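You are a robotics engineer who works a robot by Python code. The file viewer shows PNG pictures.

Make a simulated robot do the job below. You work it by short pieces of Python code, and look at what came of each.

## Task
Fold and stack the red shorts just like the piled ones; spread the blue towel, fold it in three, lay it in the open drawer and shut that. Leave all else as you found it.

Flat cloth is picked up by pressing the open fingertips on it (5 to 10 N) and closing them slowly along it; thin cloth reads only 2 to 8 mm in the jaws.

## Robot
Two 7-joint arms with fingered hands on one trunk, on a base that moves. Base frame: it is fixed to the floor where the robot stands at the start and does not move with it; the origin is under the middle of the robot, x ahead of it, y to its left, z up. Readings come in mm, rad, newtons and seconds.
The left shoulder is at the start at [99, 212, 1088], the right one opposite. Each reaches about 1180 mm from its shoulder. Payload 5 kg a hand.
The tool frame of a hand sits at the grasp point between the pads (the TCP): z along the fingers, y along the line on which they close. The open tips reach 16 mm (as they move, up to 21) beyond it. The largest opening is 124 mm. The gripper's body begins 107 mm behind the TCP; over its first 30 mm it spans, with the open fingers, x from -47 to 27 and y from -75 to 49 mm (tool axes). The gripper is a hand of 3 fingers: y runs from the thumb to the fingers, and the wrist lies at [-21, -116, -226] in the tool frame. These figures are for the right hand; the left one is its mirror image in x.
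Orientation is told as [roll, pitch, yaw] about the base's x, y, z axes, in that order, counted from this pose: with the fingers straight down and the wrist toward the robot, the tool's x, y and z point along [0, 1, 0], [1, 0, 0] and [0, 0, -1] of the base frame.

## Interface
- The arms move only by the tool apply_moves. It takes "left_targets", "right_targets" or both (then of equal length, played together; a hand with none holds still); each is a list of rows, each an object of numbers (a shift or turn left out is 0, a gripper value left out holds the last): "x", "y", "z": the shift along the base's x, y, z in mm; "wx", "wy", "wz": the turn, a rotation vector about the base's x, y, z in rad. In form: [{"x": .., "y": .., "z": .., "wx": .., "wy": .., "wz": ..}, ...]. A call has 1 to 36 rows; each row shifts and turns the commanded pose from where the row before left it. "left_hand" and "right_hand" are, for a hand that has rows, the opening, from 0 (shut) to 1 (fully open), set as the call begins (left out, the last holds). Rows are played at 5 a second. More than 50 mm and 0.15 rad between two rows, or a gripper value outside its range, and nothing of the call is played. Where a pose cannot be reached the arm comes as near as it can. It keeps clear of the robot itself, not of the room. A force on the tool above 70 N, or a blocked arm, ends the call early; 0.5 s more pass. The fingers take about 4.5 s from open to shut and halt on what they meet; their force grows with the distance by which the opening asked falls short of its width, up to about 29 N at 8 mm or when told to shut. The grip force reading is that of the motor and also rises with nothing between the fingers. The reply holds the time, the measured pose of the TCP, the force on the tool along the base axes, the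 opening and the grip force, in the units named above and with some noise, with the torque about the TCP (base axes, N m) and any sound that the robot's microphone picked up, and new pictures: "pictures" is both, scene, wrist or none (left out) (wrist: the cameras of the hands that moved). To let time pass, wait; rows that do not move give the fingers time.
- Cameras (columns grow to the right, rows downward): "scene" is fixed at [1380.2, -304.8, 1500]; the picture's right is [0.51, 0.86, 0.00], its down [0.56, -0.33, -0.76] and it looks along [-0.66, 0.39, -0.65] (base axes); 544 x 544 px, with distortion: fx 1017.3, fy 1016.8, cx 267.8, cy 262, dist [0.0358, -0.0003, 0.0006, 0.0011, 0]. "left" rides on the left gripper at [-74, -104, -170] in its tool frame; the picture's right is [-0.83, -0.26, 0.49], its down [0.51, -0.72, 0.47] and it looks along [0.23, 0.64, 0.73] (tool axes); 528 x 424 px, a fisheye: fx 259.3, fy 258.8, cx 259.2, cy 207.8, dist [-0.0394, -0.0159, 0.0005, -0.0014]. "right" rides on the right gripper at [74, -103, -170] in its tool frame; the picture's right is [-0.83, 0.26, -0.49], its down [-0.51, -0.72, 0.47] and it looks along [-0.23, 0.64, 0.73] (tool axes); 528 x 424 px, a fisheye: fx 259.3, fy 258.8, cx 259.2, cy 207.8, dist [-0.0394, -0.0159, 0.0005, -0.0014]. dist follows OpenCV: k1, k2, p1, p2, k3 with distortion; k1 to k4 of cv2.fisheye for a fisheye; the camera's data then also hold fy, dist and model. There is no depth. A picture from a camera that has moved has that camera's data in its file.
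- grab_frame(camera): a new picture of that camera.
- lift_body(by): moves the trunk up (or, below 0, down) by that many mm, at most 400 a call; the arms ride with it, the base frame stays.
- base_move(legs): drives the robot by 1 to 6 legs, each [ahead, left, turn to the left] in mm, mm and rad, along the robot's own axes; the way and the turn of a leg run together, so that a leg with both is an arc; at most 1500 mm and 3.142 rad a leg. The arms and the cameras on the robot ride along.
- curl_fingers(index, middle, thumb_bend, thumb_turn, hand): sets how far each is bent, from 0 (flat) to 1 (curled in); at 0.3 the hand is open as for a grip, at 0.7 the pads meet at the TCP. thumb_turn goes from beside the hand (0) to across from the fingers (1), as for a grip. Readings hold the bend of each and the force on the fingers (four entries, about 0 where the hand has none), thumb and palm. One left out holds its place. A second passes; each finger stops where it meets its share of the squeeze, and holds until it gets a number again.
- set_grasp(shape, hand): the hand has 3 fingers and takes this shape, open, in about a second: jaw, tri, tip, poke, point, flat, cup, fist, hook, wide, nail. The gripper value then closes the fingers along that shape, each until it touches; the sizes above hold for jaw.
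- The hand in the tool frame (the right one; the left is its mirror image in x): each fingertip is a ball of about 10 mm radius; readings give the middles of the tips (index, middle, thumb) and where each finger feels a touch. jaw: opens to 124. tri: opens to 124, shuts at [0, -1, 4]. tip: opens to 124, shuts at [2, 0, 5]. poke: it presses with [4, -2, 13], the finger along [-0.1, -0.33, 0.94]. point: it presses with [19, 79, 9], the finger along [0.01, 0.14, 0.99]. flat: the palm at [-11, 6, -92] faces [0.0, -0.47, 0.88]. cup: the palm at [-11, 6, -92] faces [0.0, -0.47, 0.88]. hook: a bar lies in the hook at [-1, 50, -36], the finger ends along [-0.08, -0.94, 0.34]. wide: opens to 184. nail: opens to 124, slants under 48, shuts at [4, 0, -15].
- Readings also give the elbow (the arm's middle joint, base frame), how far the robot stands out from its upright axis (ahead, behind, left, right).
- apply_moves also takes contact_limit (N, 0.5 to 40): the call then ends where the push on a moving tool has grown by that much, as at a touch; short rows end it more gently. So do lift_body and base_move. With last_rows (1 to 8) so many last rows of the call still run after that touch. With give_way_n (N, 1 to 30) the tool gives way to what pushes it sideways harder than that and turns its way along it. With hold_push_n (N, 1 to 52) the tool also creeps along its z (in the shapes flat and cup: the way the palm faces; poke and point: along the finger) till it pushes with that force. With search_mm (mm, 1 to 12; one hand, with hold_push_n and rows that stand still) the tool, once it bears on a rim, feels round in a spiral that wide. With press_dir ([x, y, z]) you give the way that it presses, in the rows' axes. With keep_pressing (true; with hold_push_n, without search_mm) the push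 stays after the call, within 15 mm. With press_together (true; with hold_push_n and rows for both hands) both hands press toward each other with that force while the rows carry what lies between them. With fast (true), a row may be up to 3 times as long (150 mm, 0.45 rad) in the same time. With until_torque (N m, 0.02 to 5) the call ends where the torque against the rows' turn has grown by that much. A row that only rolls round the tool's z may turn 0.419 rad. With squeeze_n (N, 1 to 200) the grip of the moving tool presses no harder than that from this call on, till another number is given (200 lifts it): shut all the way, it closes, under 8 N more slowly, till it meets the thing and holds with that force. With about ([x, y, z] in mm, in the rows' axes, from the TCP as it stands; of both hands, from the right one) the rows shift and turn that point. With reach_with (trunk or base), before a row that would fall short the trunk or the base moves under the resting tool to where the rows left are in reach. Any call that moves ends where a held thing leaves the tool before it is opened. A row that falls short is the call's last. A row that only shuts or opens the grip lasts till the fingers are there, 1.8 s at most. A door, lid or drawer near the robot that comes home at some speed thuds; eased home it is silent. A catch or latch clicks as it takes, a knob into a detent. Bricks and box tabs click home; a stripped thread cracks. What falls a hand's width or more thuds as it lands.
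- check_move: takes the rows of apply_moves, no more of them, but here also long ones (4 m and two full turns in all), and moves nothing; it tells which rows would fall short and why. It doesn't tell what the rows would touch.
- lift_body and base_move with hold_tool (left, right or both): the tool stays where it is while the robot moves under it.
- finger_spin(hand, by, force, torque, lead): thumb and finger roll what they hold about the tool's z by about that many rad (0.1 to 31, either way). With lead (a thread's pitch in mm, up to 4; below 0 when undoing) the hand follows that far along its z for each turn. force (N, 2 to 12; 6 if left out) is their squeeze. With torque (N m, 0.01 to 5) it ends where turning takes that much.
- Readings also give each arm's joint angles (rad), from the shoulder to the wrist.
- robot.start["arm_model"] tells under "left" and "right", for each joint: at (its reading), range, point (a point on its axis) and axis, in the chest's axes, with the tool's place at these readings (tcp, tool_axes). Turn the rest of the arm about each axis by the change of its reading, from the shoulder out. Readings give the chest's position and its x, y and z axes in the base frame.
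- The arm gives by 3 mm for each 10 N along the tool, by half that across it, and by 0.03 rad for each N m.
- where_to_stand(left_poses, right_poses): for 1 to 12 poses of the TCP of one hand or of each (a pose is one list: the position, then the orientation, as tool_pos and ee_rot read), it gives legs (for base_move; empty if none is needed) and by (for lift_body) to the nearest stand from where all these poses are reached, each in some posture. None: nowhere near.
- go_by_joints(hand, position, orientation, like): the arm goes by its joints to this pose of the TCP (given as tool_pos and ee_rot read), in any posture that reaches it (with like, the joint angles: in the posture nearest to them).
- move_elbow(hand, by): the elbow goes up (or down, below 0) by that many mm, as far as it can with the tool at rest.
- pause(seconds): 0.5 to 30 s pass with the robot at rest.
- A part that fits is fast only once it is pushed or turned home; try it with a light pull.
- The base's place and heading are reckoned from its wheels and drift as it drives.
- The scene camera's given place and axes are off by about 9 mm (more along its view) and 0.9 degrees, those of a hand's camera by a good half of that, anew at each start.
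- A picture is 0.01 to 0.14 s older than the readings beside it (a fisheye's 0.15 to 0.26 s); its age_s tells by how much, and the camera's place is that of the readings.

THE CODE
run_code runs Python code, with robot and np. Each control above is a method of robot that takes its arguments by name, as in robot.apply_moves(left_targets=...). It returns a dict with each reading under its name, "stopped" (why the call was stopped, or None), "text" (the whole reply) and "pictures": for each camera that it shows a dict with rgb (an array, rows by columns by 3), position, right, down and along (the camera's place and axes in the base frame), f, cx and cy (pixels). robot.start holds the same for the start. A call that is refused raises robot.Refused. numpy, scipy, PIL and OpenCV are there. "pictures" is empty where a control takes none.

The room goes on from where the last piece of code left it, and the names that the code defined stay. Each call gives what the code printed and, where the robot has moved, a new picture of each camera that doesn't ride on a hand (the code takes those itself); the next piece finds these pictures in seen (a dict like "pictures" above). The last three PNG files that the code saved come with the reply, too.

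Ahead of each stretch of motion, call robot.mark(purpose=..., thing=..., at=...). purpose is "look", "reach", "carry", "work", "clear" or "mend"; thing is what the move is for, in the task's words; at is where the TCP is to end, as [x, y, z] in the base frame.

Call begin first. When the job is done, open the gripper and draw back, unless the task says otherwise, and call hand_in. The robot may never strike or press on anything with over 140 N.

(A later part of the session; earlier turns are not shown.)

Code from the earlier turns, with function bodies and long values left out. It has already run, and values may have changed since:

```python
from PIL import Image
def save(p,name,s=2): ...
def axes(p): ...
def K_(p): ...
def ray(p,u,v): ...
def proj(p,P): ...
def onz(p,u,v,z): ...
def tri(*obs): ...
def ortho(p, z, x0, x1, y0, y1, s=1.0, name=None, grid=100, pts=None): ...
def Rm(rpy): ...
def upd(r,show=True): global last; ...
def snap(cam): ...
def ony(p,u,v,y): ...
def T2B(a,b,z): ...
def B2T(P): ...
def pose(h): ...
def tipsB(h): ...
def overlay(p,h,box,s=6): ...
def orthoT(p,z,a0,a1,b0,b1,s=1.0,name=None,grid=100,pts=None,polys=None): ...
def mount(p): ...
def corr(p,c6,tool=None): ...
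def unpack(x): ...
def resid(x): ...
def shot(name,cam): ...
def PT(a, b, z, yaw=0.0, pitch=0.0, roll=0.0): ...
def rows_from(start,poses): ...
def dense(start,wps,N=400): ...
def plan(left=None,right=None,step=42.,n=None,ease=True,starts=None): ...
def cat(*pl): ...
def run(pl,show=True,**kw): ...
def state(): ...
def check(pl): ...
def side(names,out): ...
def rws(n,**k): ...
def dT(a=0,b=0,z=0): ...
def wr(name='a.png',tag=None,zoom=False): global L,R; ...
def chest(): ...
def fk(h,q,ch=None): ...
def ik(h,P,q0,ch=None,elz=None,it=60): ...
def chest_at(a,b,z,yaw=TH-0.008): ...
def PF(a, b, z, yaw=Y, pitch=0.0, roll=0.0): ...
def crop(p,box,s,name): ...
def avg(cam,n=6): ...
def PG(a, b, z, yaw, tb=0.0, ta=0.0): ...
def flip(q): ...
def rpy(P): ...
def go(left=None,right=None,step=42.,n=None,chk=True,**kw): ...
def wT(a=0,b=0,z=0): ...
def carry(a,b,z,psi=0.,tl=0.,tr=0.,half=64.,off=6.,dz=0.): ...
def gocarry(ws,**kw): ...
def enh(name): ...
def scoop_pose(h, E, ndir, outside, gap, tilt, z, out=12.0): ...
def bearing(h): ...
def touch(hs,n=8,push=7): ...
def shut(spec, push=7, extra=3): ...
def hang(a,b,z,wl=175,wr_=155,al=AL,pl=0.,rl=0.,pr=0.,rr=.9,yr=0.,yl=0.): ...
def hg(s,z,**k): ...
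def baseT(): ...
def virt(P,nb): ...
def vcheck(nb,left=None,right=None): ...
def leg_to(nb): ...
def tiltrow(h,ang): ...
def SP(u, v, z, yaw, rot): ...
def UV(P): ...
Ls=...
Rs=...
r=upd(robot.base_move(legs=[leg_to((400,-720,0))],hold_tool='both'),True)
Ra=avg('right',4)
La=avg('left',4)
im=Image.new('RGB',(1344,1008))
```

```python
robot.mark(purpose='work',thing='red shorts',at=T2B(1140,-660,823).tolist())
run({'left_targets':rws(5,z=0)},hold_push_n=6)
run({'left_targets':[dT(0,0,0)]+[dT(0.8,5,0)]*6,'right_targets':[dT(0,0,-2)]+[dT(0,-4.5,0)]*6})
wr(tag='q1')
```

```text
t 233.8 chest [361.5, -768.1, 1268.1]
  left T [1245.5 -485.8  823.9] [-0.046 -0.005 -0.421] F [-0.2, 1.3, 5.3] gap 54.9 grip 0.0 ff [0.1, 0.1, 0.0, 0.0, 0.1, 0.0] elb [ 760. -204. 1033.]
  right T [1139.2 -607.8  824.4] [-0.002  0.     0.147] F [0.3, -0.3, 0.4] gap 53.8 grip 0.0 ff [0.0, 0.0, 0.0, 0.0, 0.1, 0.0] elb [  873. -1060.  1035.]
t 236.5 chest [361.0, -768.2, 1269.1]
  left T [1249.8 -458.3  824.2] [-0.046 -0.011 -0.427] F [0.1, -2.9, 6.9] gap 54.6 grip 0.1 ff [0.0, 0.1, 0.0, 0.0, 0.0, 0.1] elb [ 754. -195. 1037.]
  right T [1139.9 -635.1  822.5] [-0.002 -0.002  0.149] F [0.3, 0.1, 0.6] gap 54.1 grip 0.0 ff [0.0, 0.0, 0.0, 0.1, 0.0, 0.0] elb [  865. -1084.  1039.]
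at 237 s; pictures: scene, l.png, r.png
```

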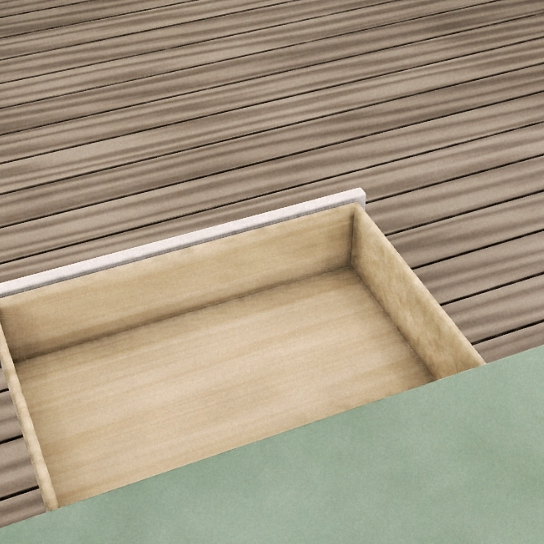

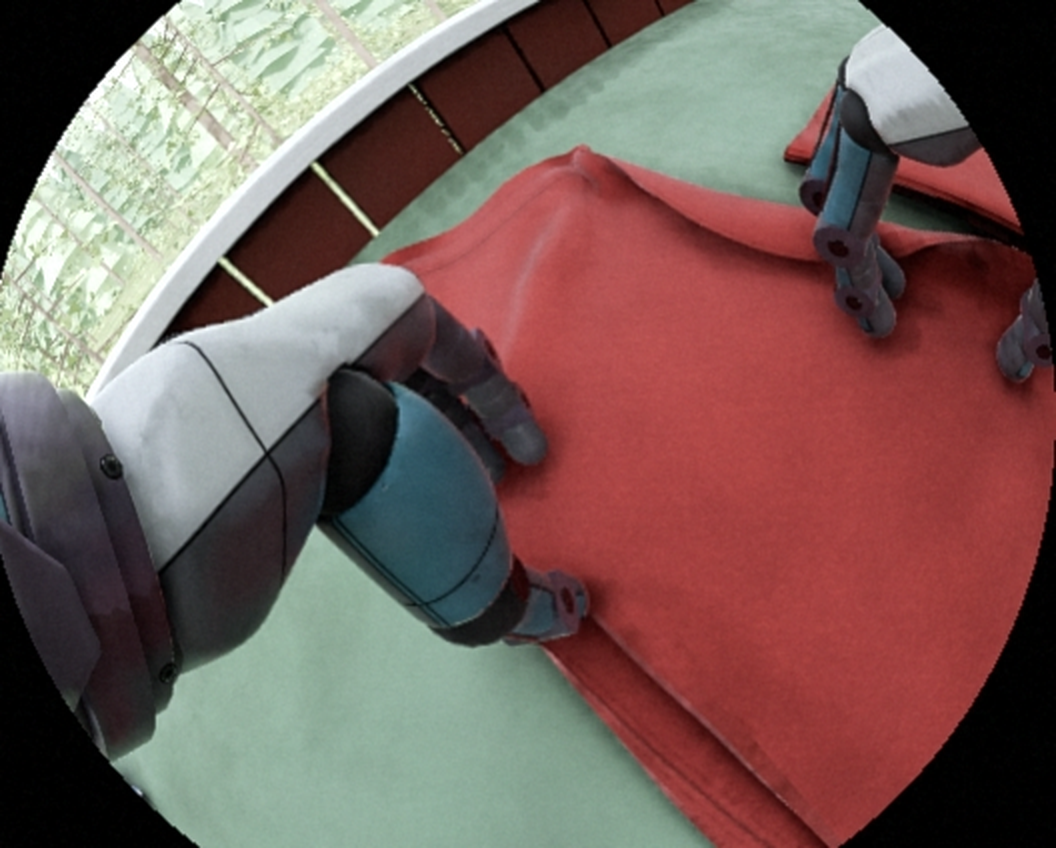

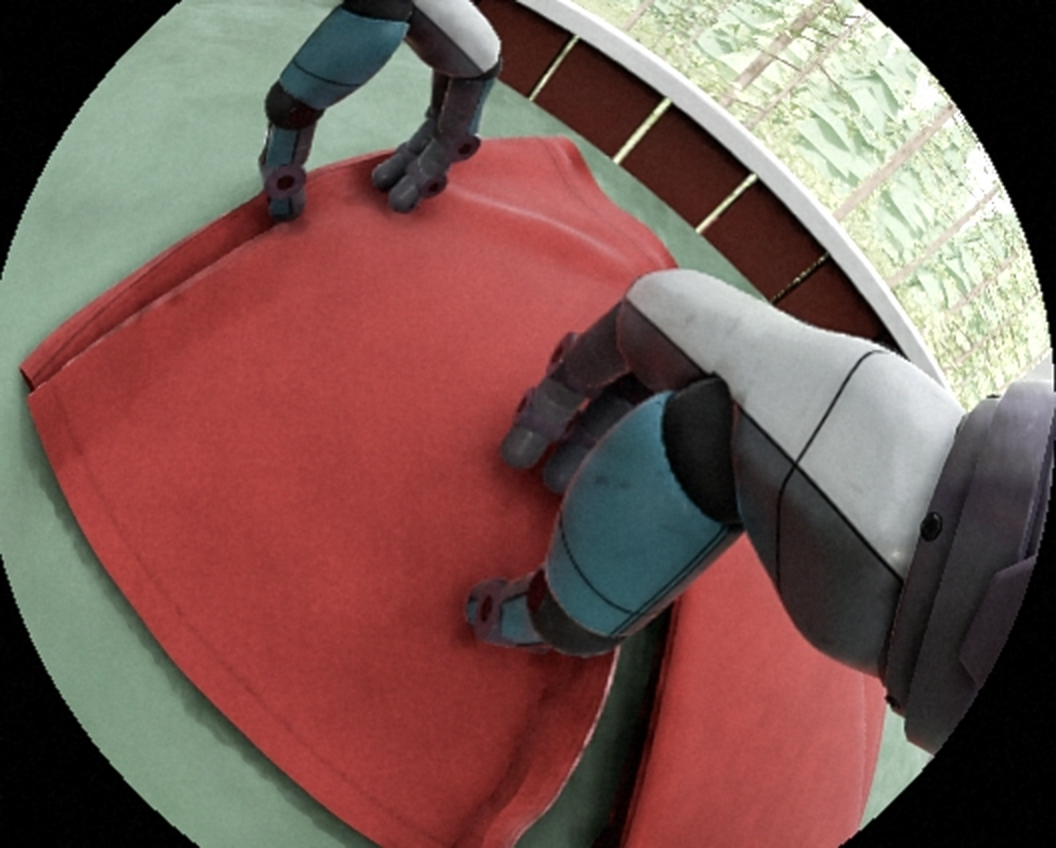

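```python
run({'left_targets':[dT(0.8,5,0)]*6+[dT(0)]*3,'right_targets':[dT(3,-3.5,0),dT(6,-3.5,0),dT(9,-3,0),dT(12,-2,0),dT(14,-1,0),dT(14,0,0),dT(14,0,0),dT(12,0,0),dT(6,0,0)]})
wr(tag='q2')
```

```text
t 239.4 chest [361.3, -768.2, 1268.2]
  left T [1254.7 -426.9  823.7] [-0.046 -0.009 -0.424] F [0.0, -1.9, 5.5] gap 55.0 grip 0.0 ff [0.0, 0.1, 0.0, 0.0, 0.0, 0.0] elb [ 749. -188. 1041.]
  right T [1229.4 -647.9  822.1] [-0.002  0.     0.149] F [-0.6, 0.0, 0.7] gap 54.4 grip 0.1 ff [0.0, 0.0, 0.0, 0.0, 0.0, 0.0] elb [  883. -1060.  1054.]
at 239 s; pictures: scene, l.png, r.png
```

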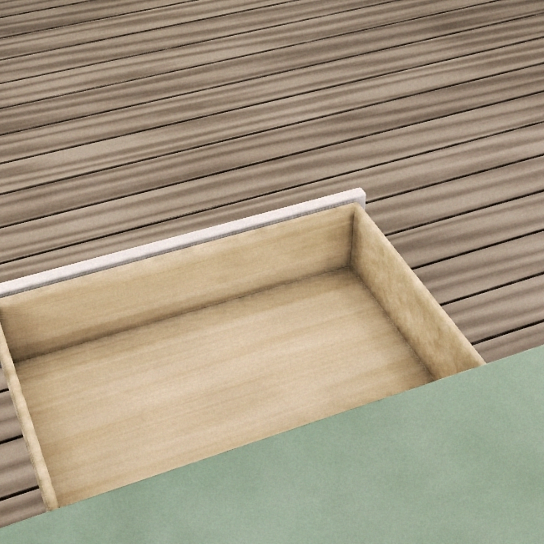

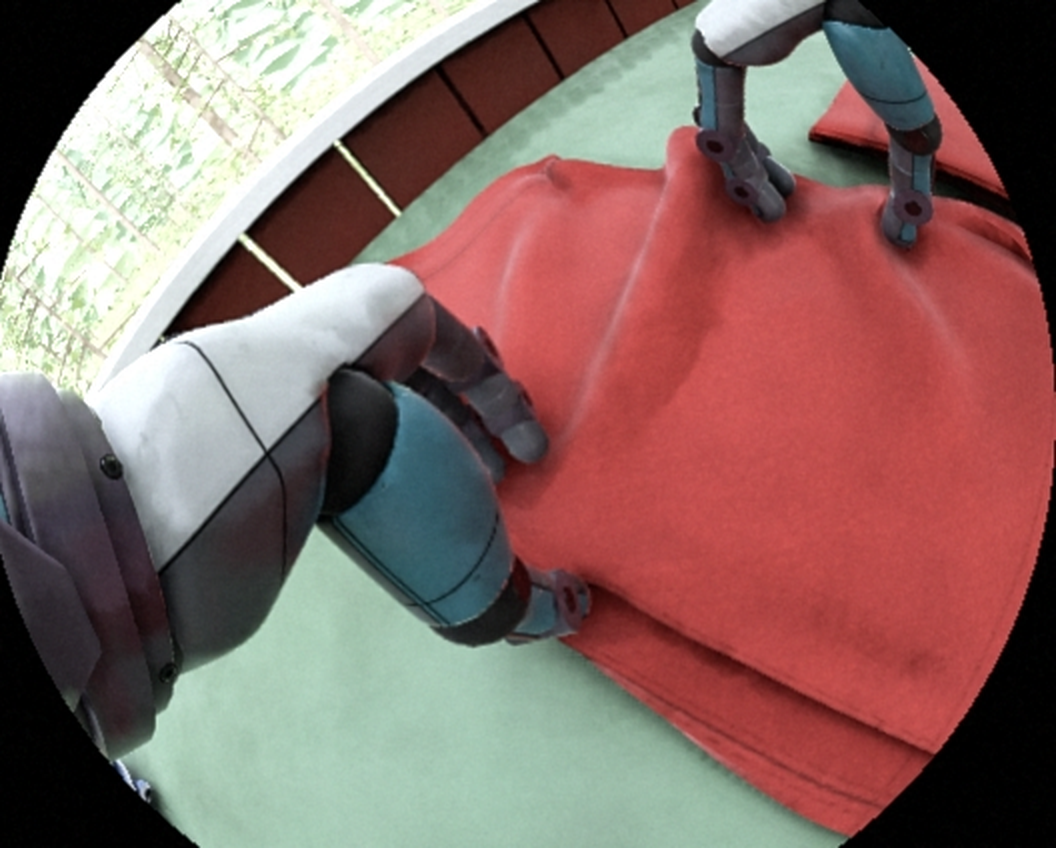

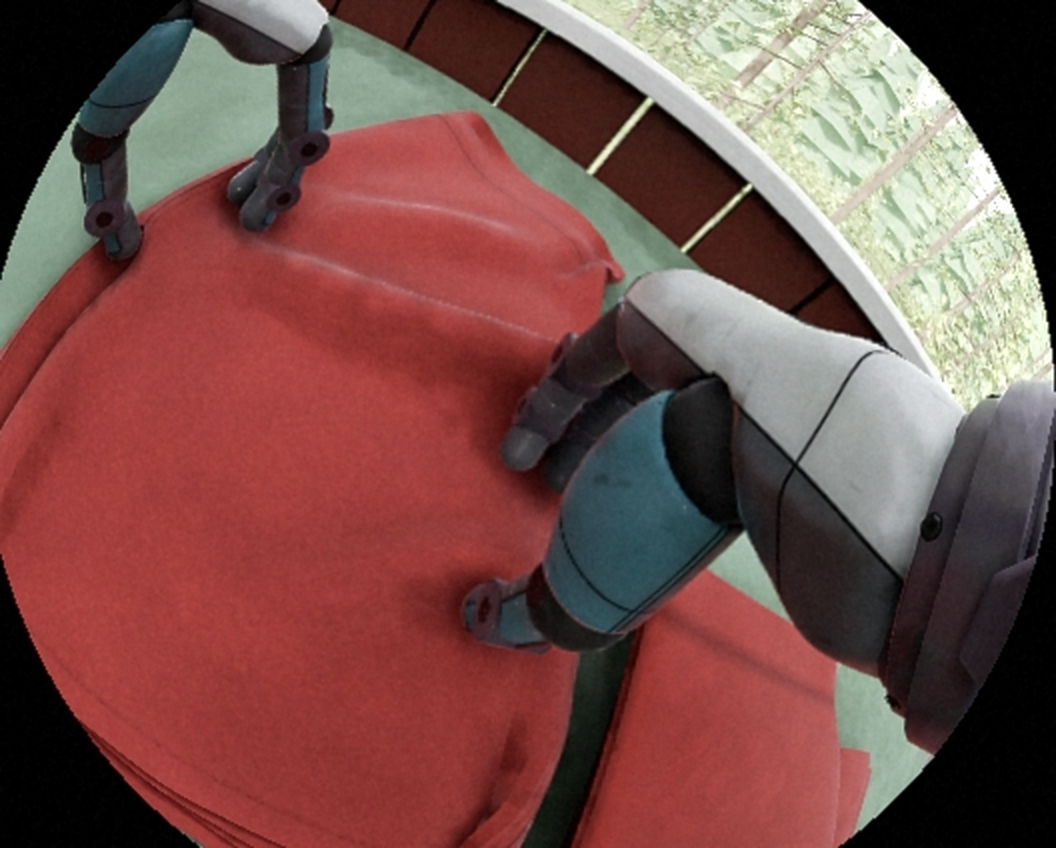

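```python
def both(z,a0,a1,b0,b1,s=1.6,name='o.png',n=3,grid=50,pts=None):
    global La,Ra
    Ra=avg('right',n); La=avg('left',n)
    orthoT(Ra,z,a0,a1,b0,b1,s,'/tmp/o1.png',grid,pts=pts); orthoT(La,z,a0,a1,b0,b1,s,'/tmp/o2.png',grid,pts=pts)
    A=Image.open('/tmp/o2.png');B=Image.open('/tmp/o1.png')
    im=Image.new('RGB',(A.width*2,A.height)); im.paste(A,(0,0)); im.paste(B,(A.width,0)); im.save(name)
both(810,930,1560,-780,-340)
```

```text
at 239 s; pictures: o1.png, o2.png, o.png
```

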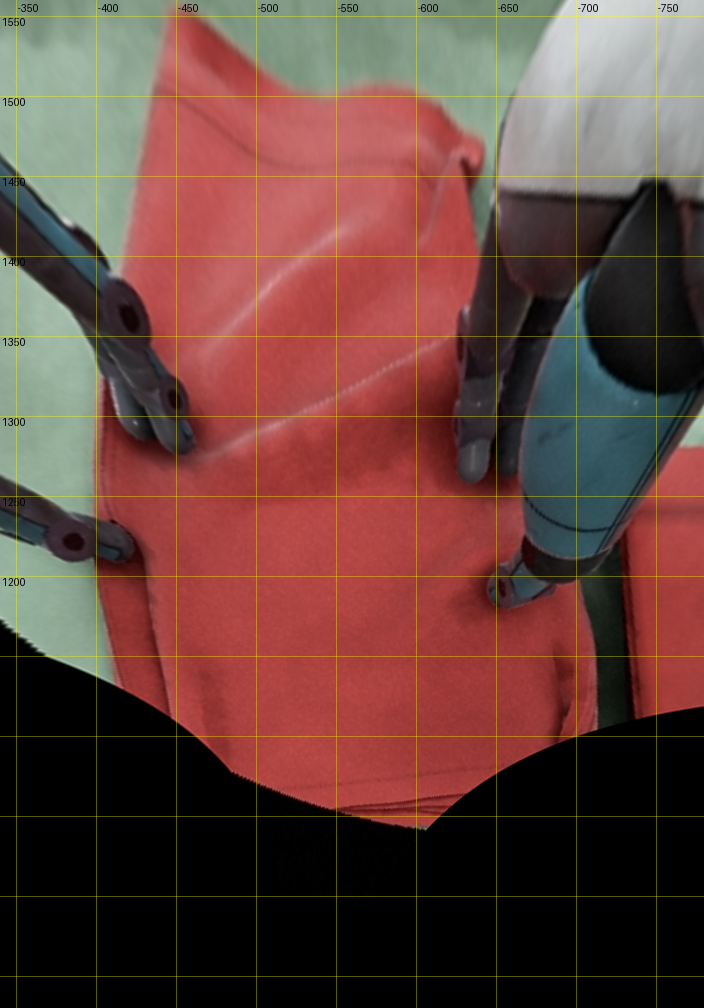

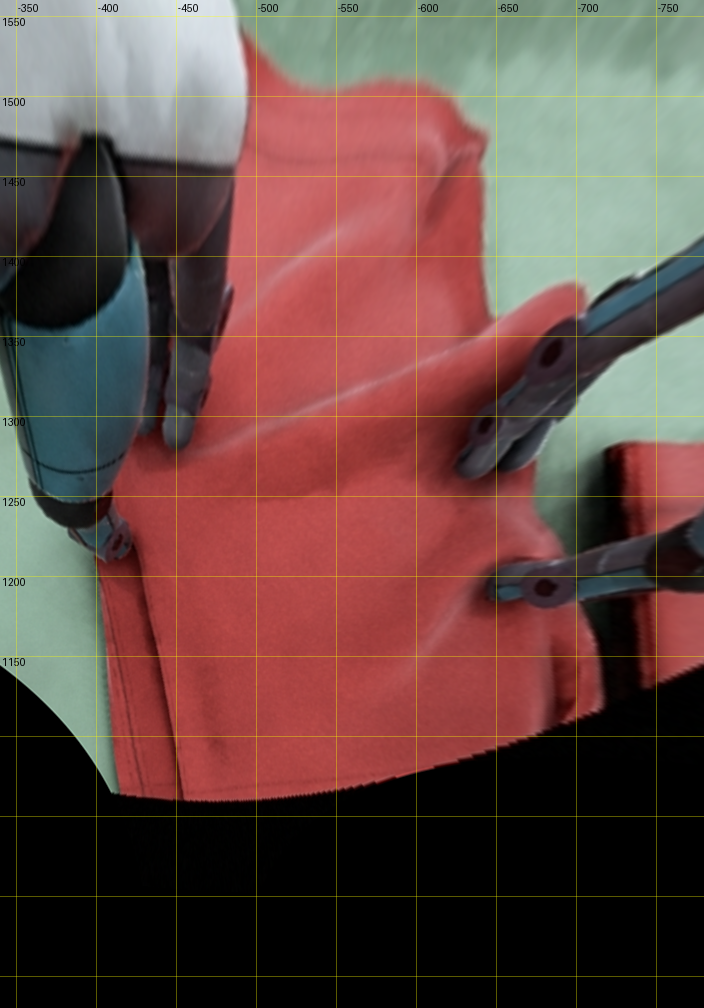

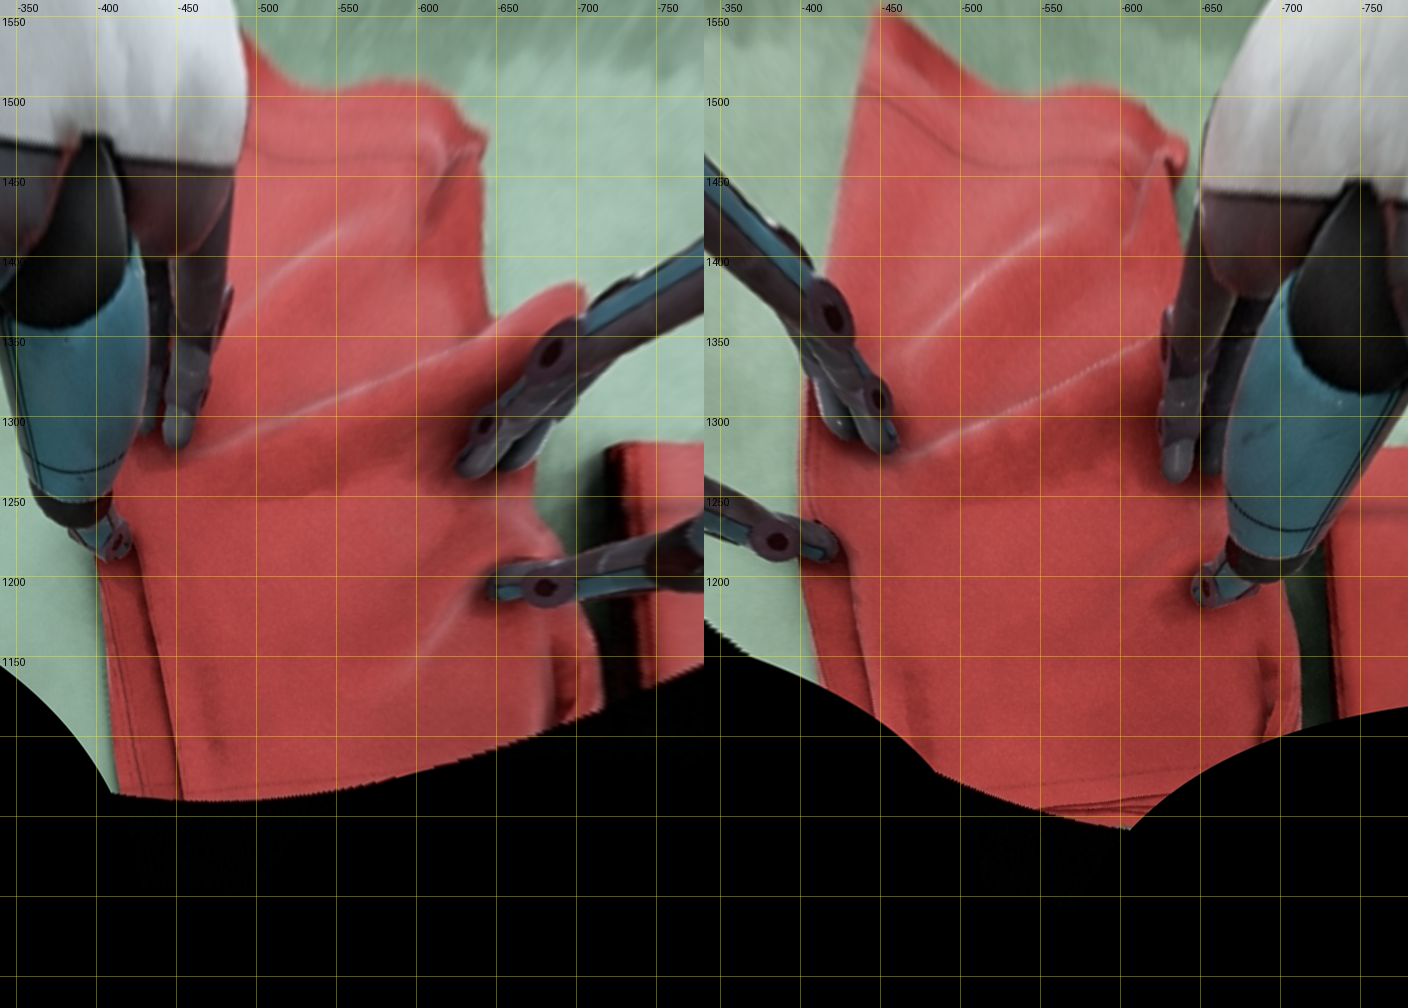

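```python
robot.mark(purpose='mend',thing='red shorts',at=T2B(1160,-636,822).tolist())
go(right=[PT(1195,-645,821.5,0.03),PT(1160,-636,821.5,-0.1)],n=7)
wr(tag='q3'); both(810,930,1560,-780,-340)
```

```text
t 241.4 chest [361.2, -768.0, 1268.7]
  left T [1254.5 -426.7  824.3] [-0.044 -0.011 -0.424] F [-0.9, -1.2, 7.4] gap 53.6 grip 0.0 ff [0.0, 0.0, 0.0, 0.0, 0.0, 0.0] elb [ 748. -187. 1042.]
  right T [1160.9 -634.9  822.2] [ 0.007 -0.005 -0.094] F [2.8, 1.6, 0.8] gap 54.4 grip 0.1 ff [0.1, 0.1, 0.0, 0.1, 0.0, 0.0] elb [  870. -1055.  1029.]
at 241 s; pictures: scene, o1.png, o2.png, o.png
```

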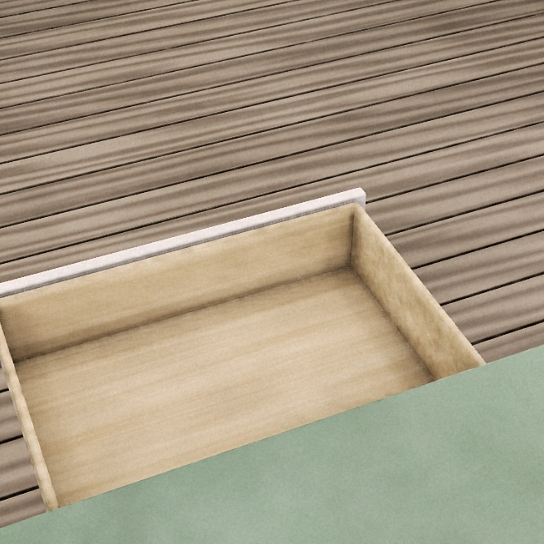

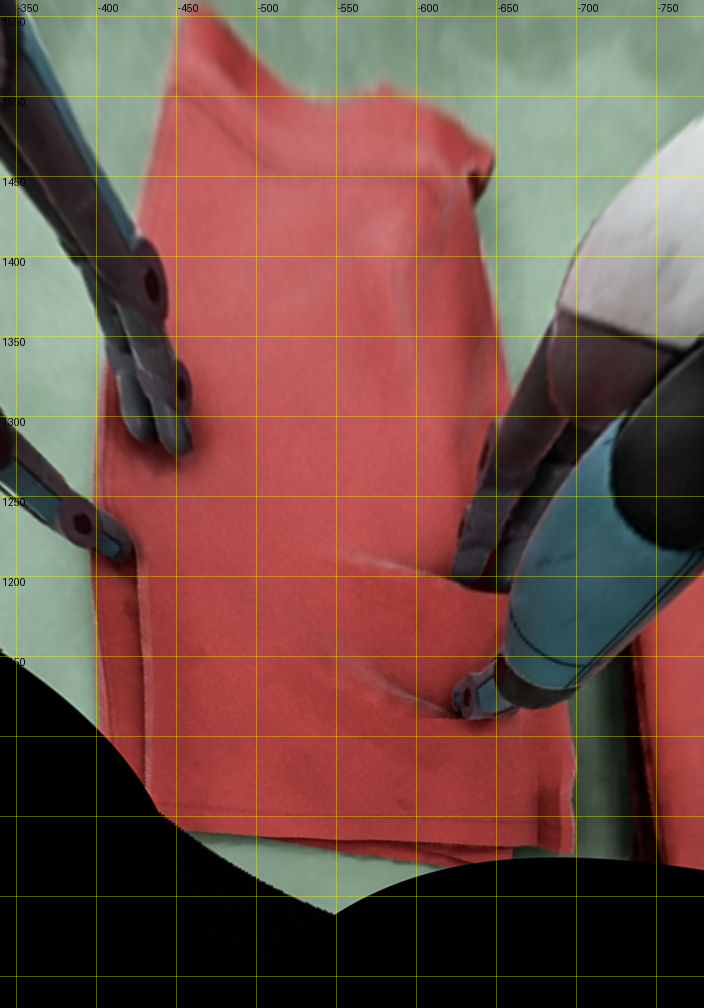

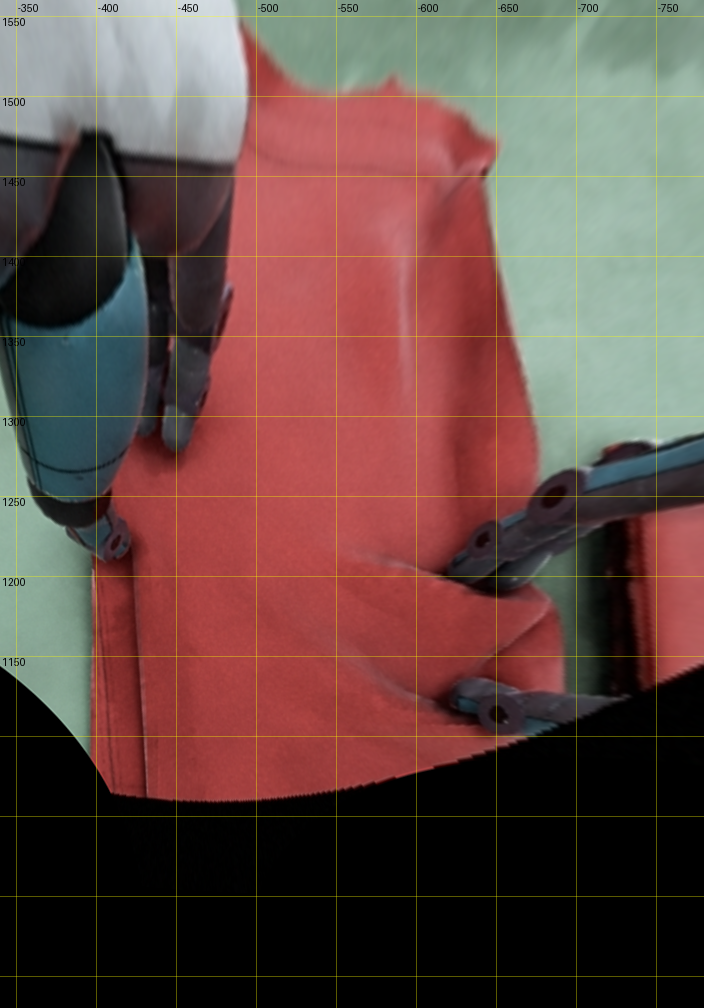

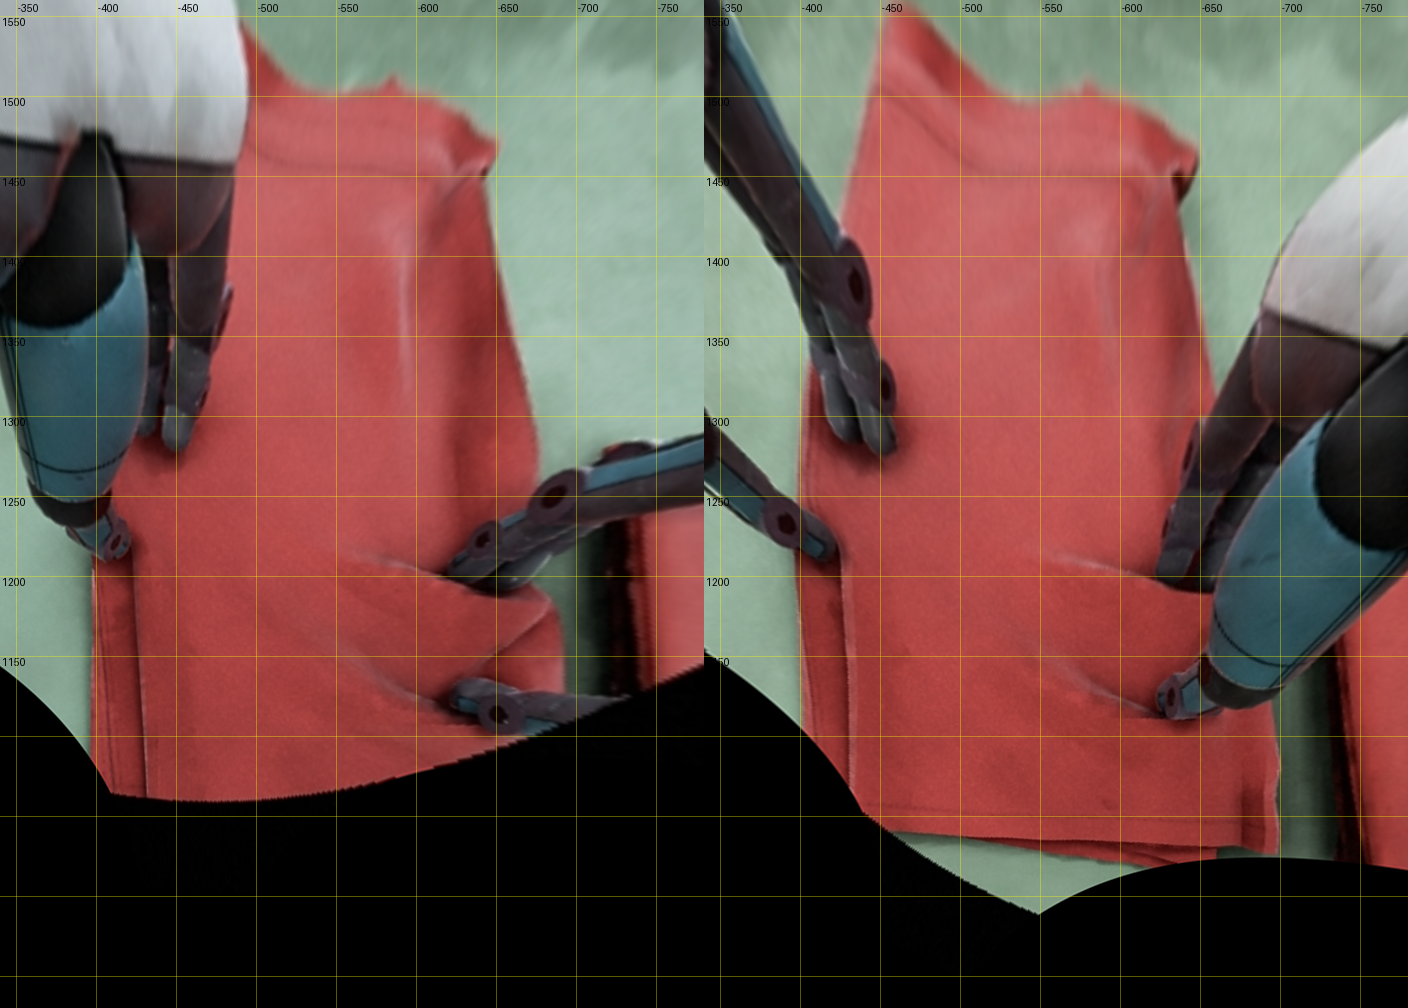

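```python
robot.mark(purpose='reach',thing='red shorts',at=T2B(1215,-630,880).tolist())
go(right=[PT(1163,-636,850,-0.1),PT(1210,-640,885,-0.05)],n=5)
wr(tag='q4'); both(810,930,1560,-780,-340,n=5); enh('o.png')
```

```text
t 242.9 chest [361.1, -768.3, 1268.6]
  left T [1254.3 -426.7  823.9] [-0.045 -0.007 -0.424] F [-1.0, -1.0, 5.3] gap 54.9 grip 0.0 ff [0.0, 0.0, 0.0, 0.0, 0.1, 0.0] elb [ 749. -188. 1042.]
  right T [1209.4 -641.1  884.7] [-0.005  0.007 -0.054] F [0.2, -0.1, 0.1] gap 53.6 grip 0.1 ff [0.1, 0.1, 0.0, 0.0, 0.0, 0.0] elb [  893. -1047.  1070.]
at 243 s; pictures: scene, o1.png, o2.png, o.png
```

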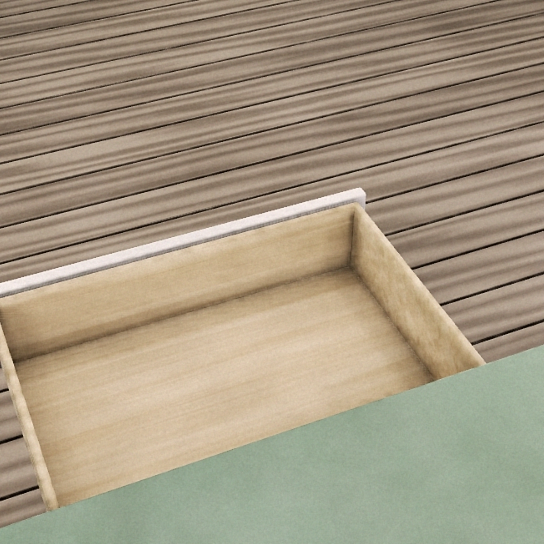

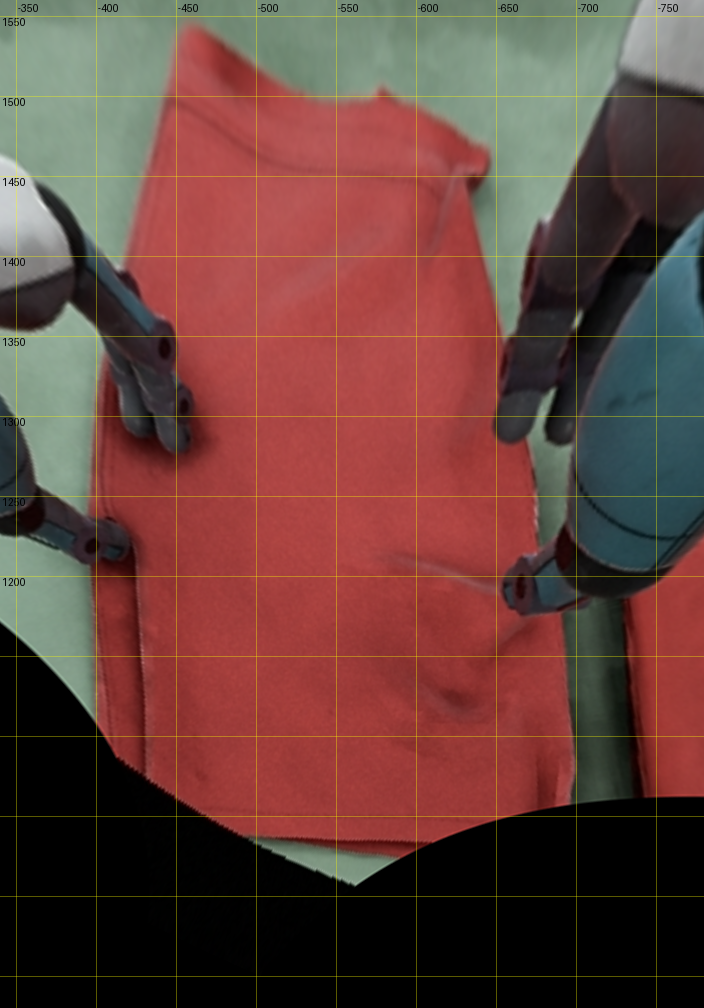

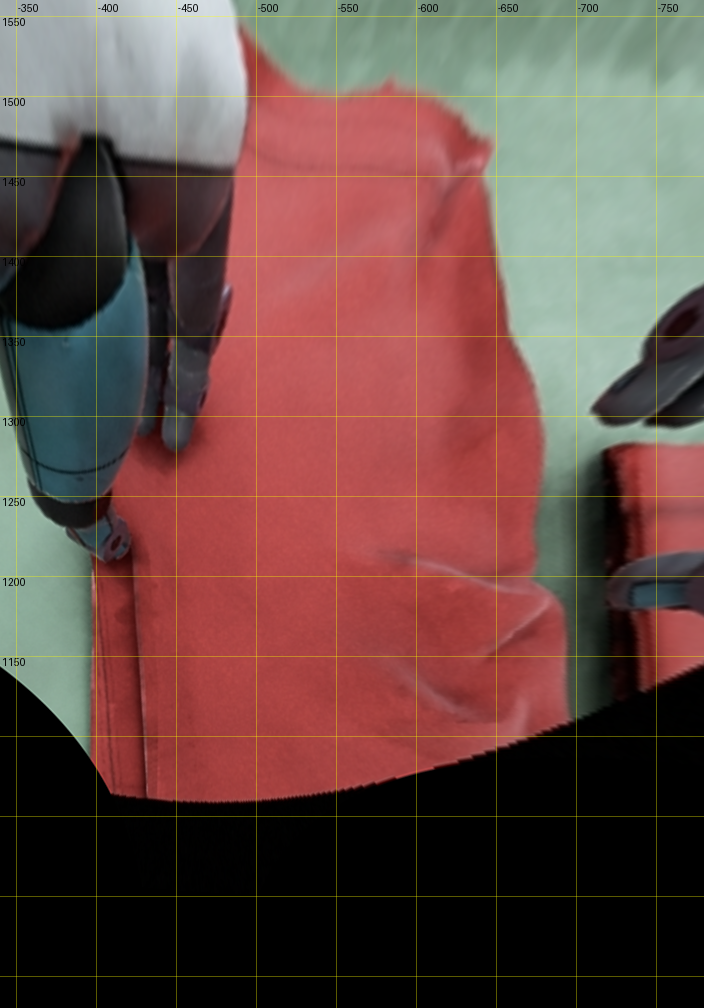

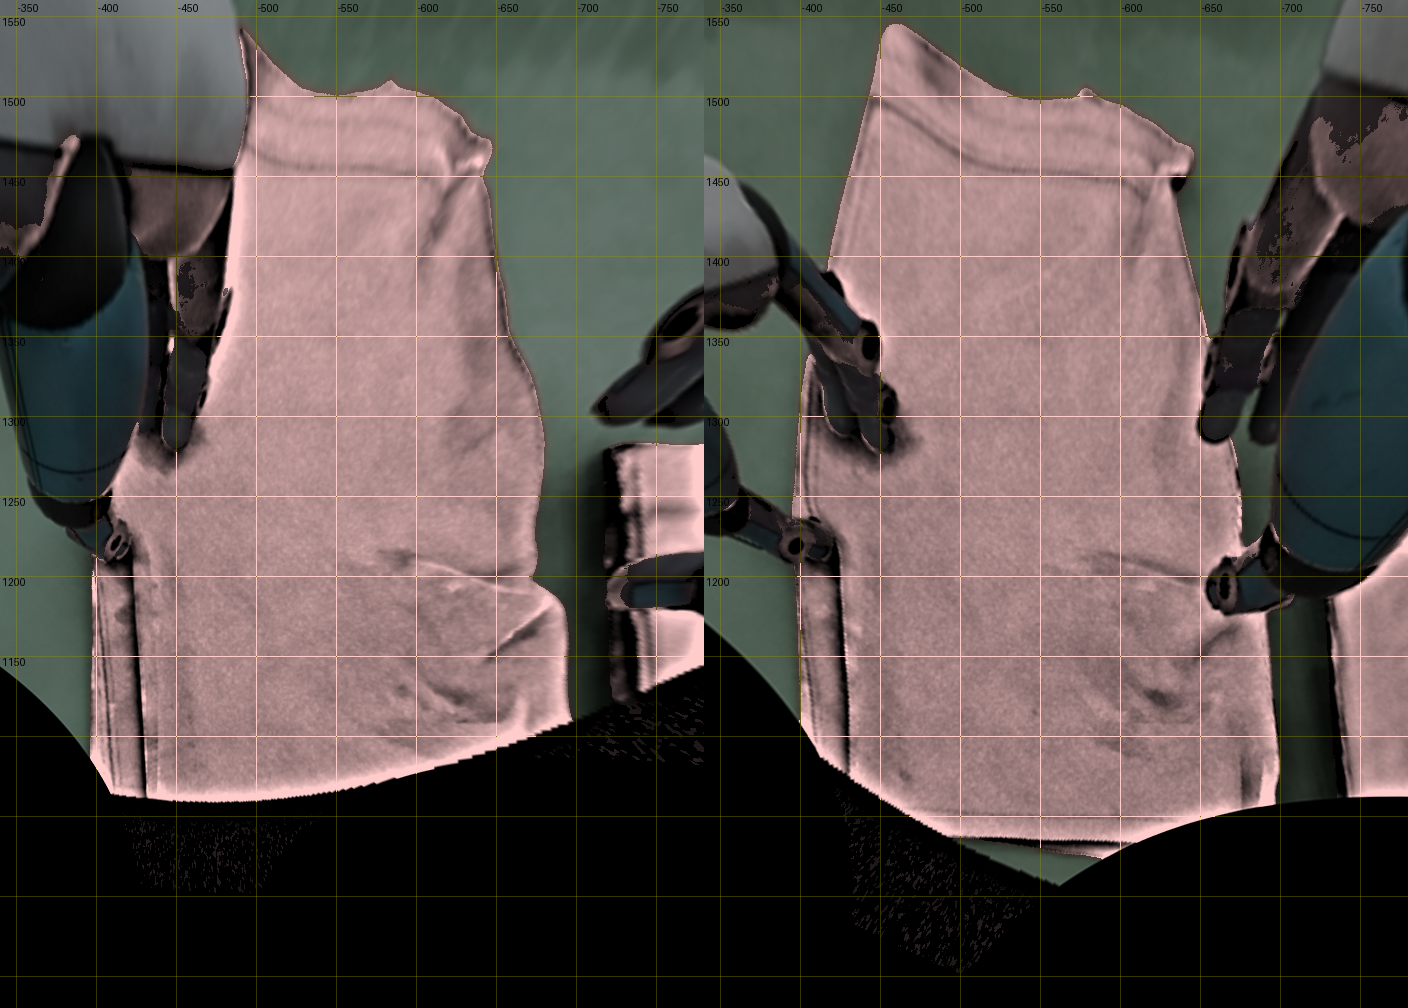

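View /tmp/o1.png

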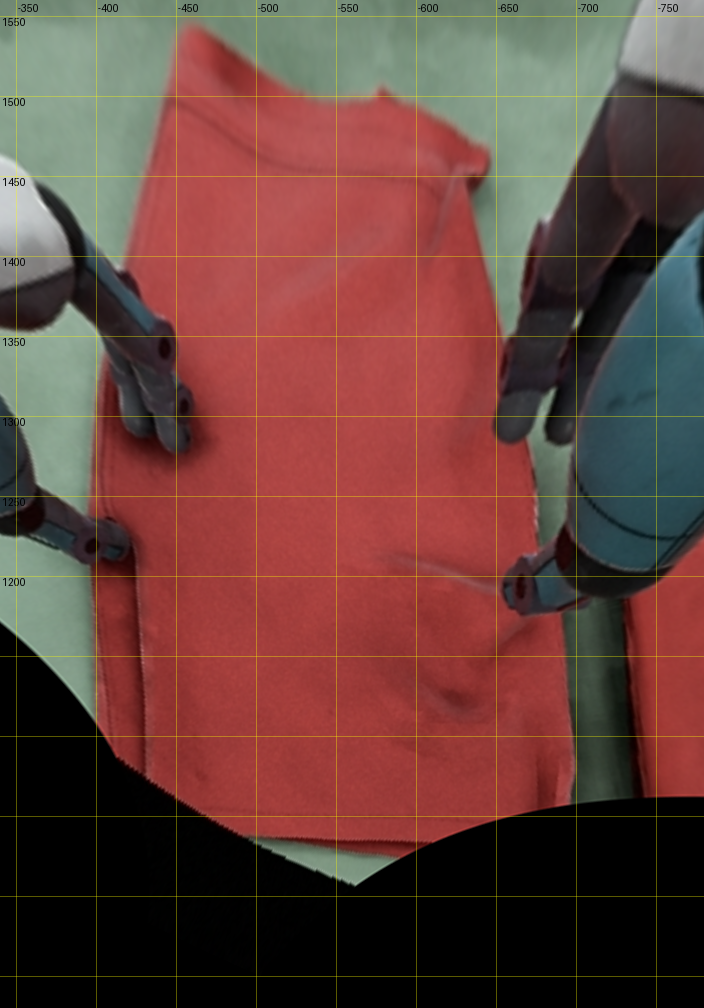

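```python
robot.mark(purpose='reach',thing='red shorts',at=T2B(1221,-613,821).tolist())
go(right=[PT(1219,-618,855,-0.07,-0.015),PT(1221,-613,826,-0.07,-0.015)],n=4,show=False)
run({'left_targets':rws(6,z=0),'right_targets':rws(6,z=0)},hold_push_n=8)
print(bearing('left'),bearing('right'))
wr(tag='q5')
```

```text
t 245.6 chest [360.0, -768.4, 1269.0]
  left T [1254.7 -426.6  823.5] [-0.044 -0.011 -0.422] F [-0.2, -0.8, 7.8] gap 55.0 grip 0.0 ff [0.1, 0.1, 0.0, 0.0, 0.0, 0.0] elb [ 748. -188. 1041.]
  right T [1221.4 -612.9  820.2] [ 0.002 -0.019 -0.066] F [-0.3, -0.7, 7.5] gap 55.2 grip 0.0 ff [0.0, 0.0, 0.1, 0.0, 0.0, 0.0] elb [  888. -1014.  1043.]
18 -27
at 246 s; pictures: scene, l.png, r.png
```

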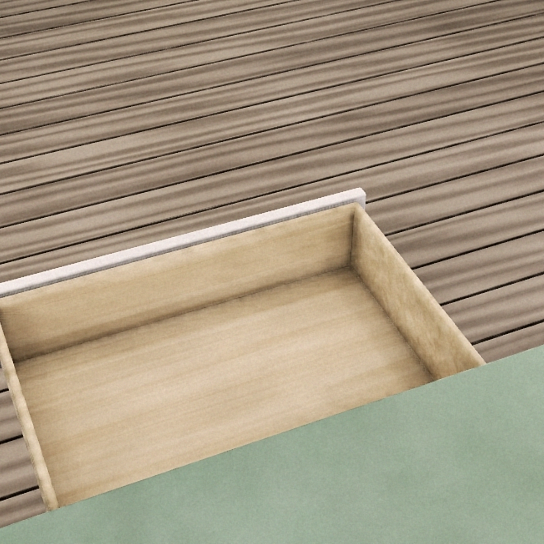

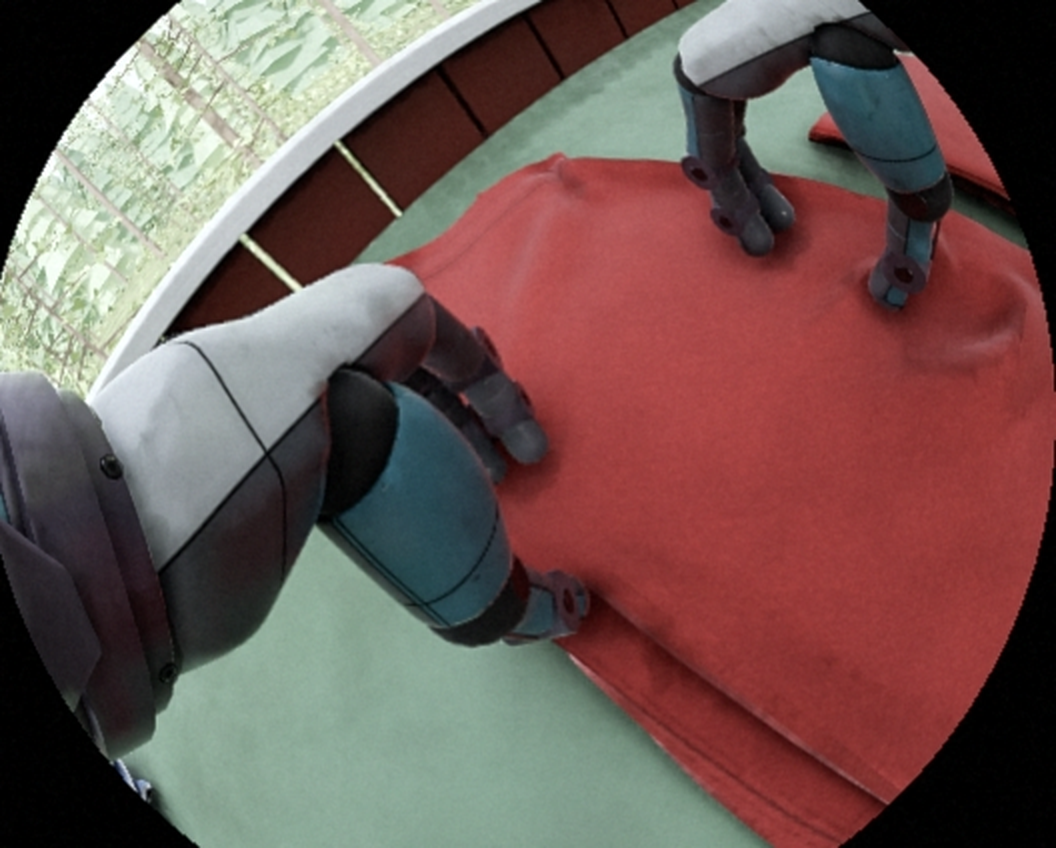

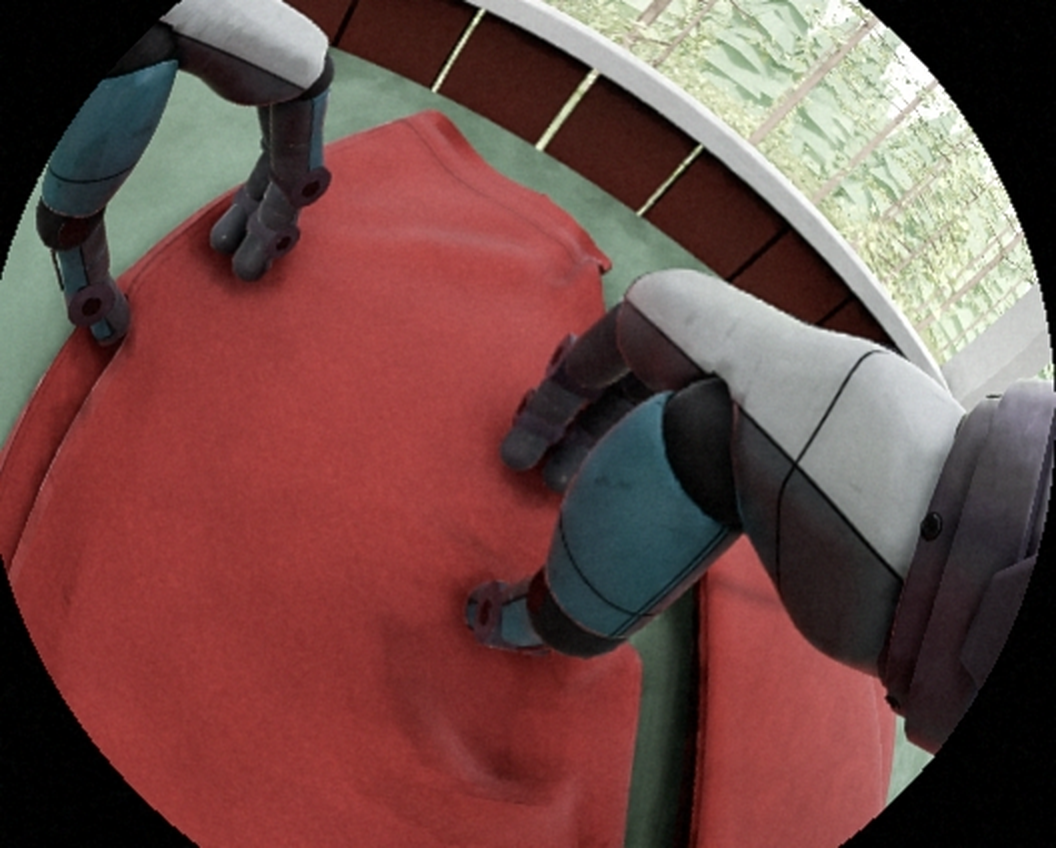

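```python
robot.mark(purpose='work',thing='red shorts',at=T2B(1221,-613,821).tolist())
def tl(h,ang):
    p,R=pose(h); w=R[:,0]*ang; return dict(wx=float(w[0]),wy=float(w[1]),wz=float(w[2]))
run({'left_targets':[tl('left',-0.005),dT(0),dT(0)],'right_targets':[tl('right',0.02),dT(0),dT(0)]},hold_push_n=8)
print(bearing('left'),bearing('right'))
if abs(bearing('right'))<24 and abs(bearing('left'))<26:
    shut({'left':(0,0),'right':(0,0)},push=8)
    wr(tag='q6')
```

```text
t 246.8 chest [360.0, -768.5, 1268.9]
  left T [1254.2 -426.7  823.3] [-0.049 -0.014 -0.424] F [-0.8, -0.6, 7.9] gap 55.5 grip 0.1 ff [0.1, 0.1, 0.1, 0.1, 0.0, 0.0] elb [ 747. -187. 1041.]
  right T [1221.9 -612.6  820.4] [ 0.001 -0.002 -0.073] F [0.1, -1.3, 7.8] gap 52.6 grip 0.0 ff [0.0, 0.0, 0.0, 0.0, 0.0, 0.0] elb [  888. -1011.  1043.]
31 -12
at 247 s; pictures: scene
```

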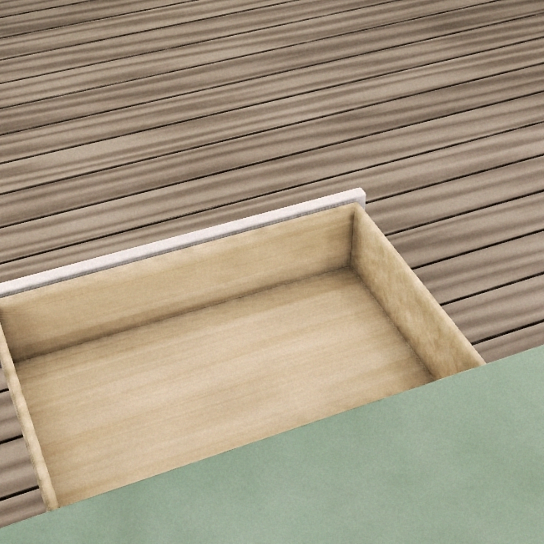

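```python
run({'left_targets':[tl('left',-0.02),dT(0),dT(0)],'right_targets':[tl('right',0.004),dT(0),dT(0)]},hold_push_n=8,show=False)
print(bearing('left'),bearing('right'))
shut({'left':(0,0),'right':(0,0)},push=8)
wr(tag='q6'); both(810,930,1560,-780,-340,name='o.png')
```

```text
24 15
t 253.7 chest [360.1, -768.3, 1268.9]
  left T [1253.8 -427.9  822.8] [-0.051 -0.031 -0.415] F [-1.4, -1.9, 7.7] gap 8.5 grip 29.1 ff [0.1, 0.1, 0.1, 0.1, 0.0, 0.0] elb [ 744. -186. 1038.]
  right T [1221.5 -611.   820.3] [ 0.002  0.002 -0.071] F [1.8, 1.7, 8.3] gap 1.3 grip 28.8 ff [0.0, 0.1, 0.0, 0.0, 0.0, 0.0] elb [  889. -1010.  1043.]
{'left': [[-9.1, 15.1, 4.9], [14.3, 15.6, 2.8], [-1.6, -7.5, 1.8]], 'right': [[8.9, 9.7, 5.2], [-15.4, 7.9, 5.2], [0.1, -14.6, 3.1]]}
at 254 s; pictures: scene, o1.png, o2.png, o.png
```

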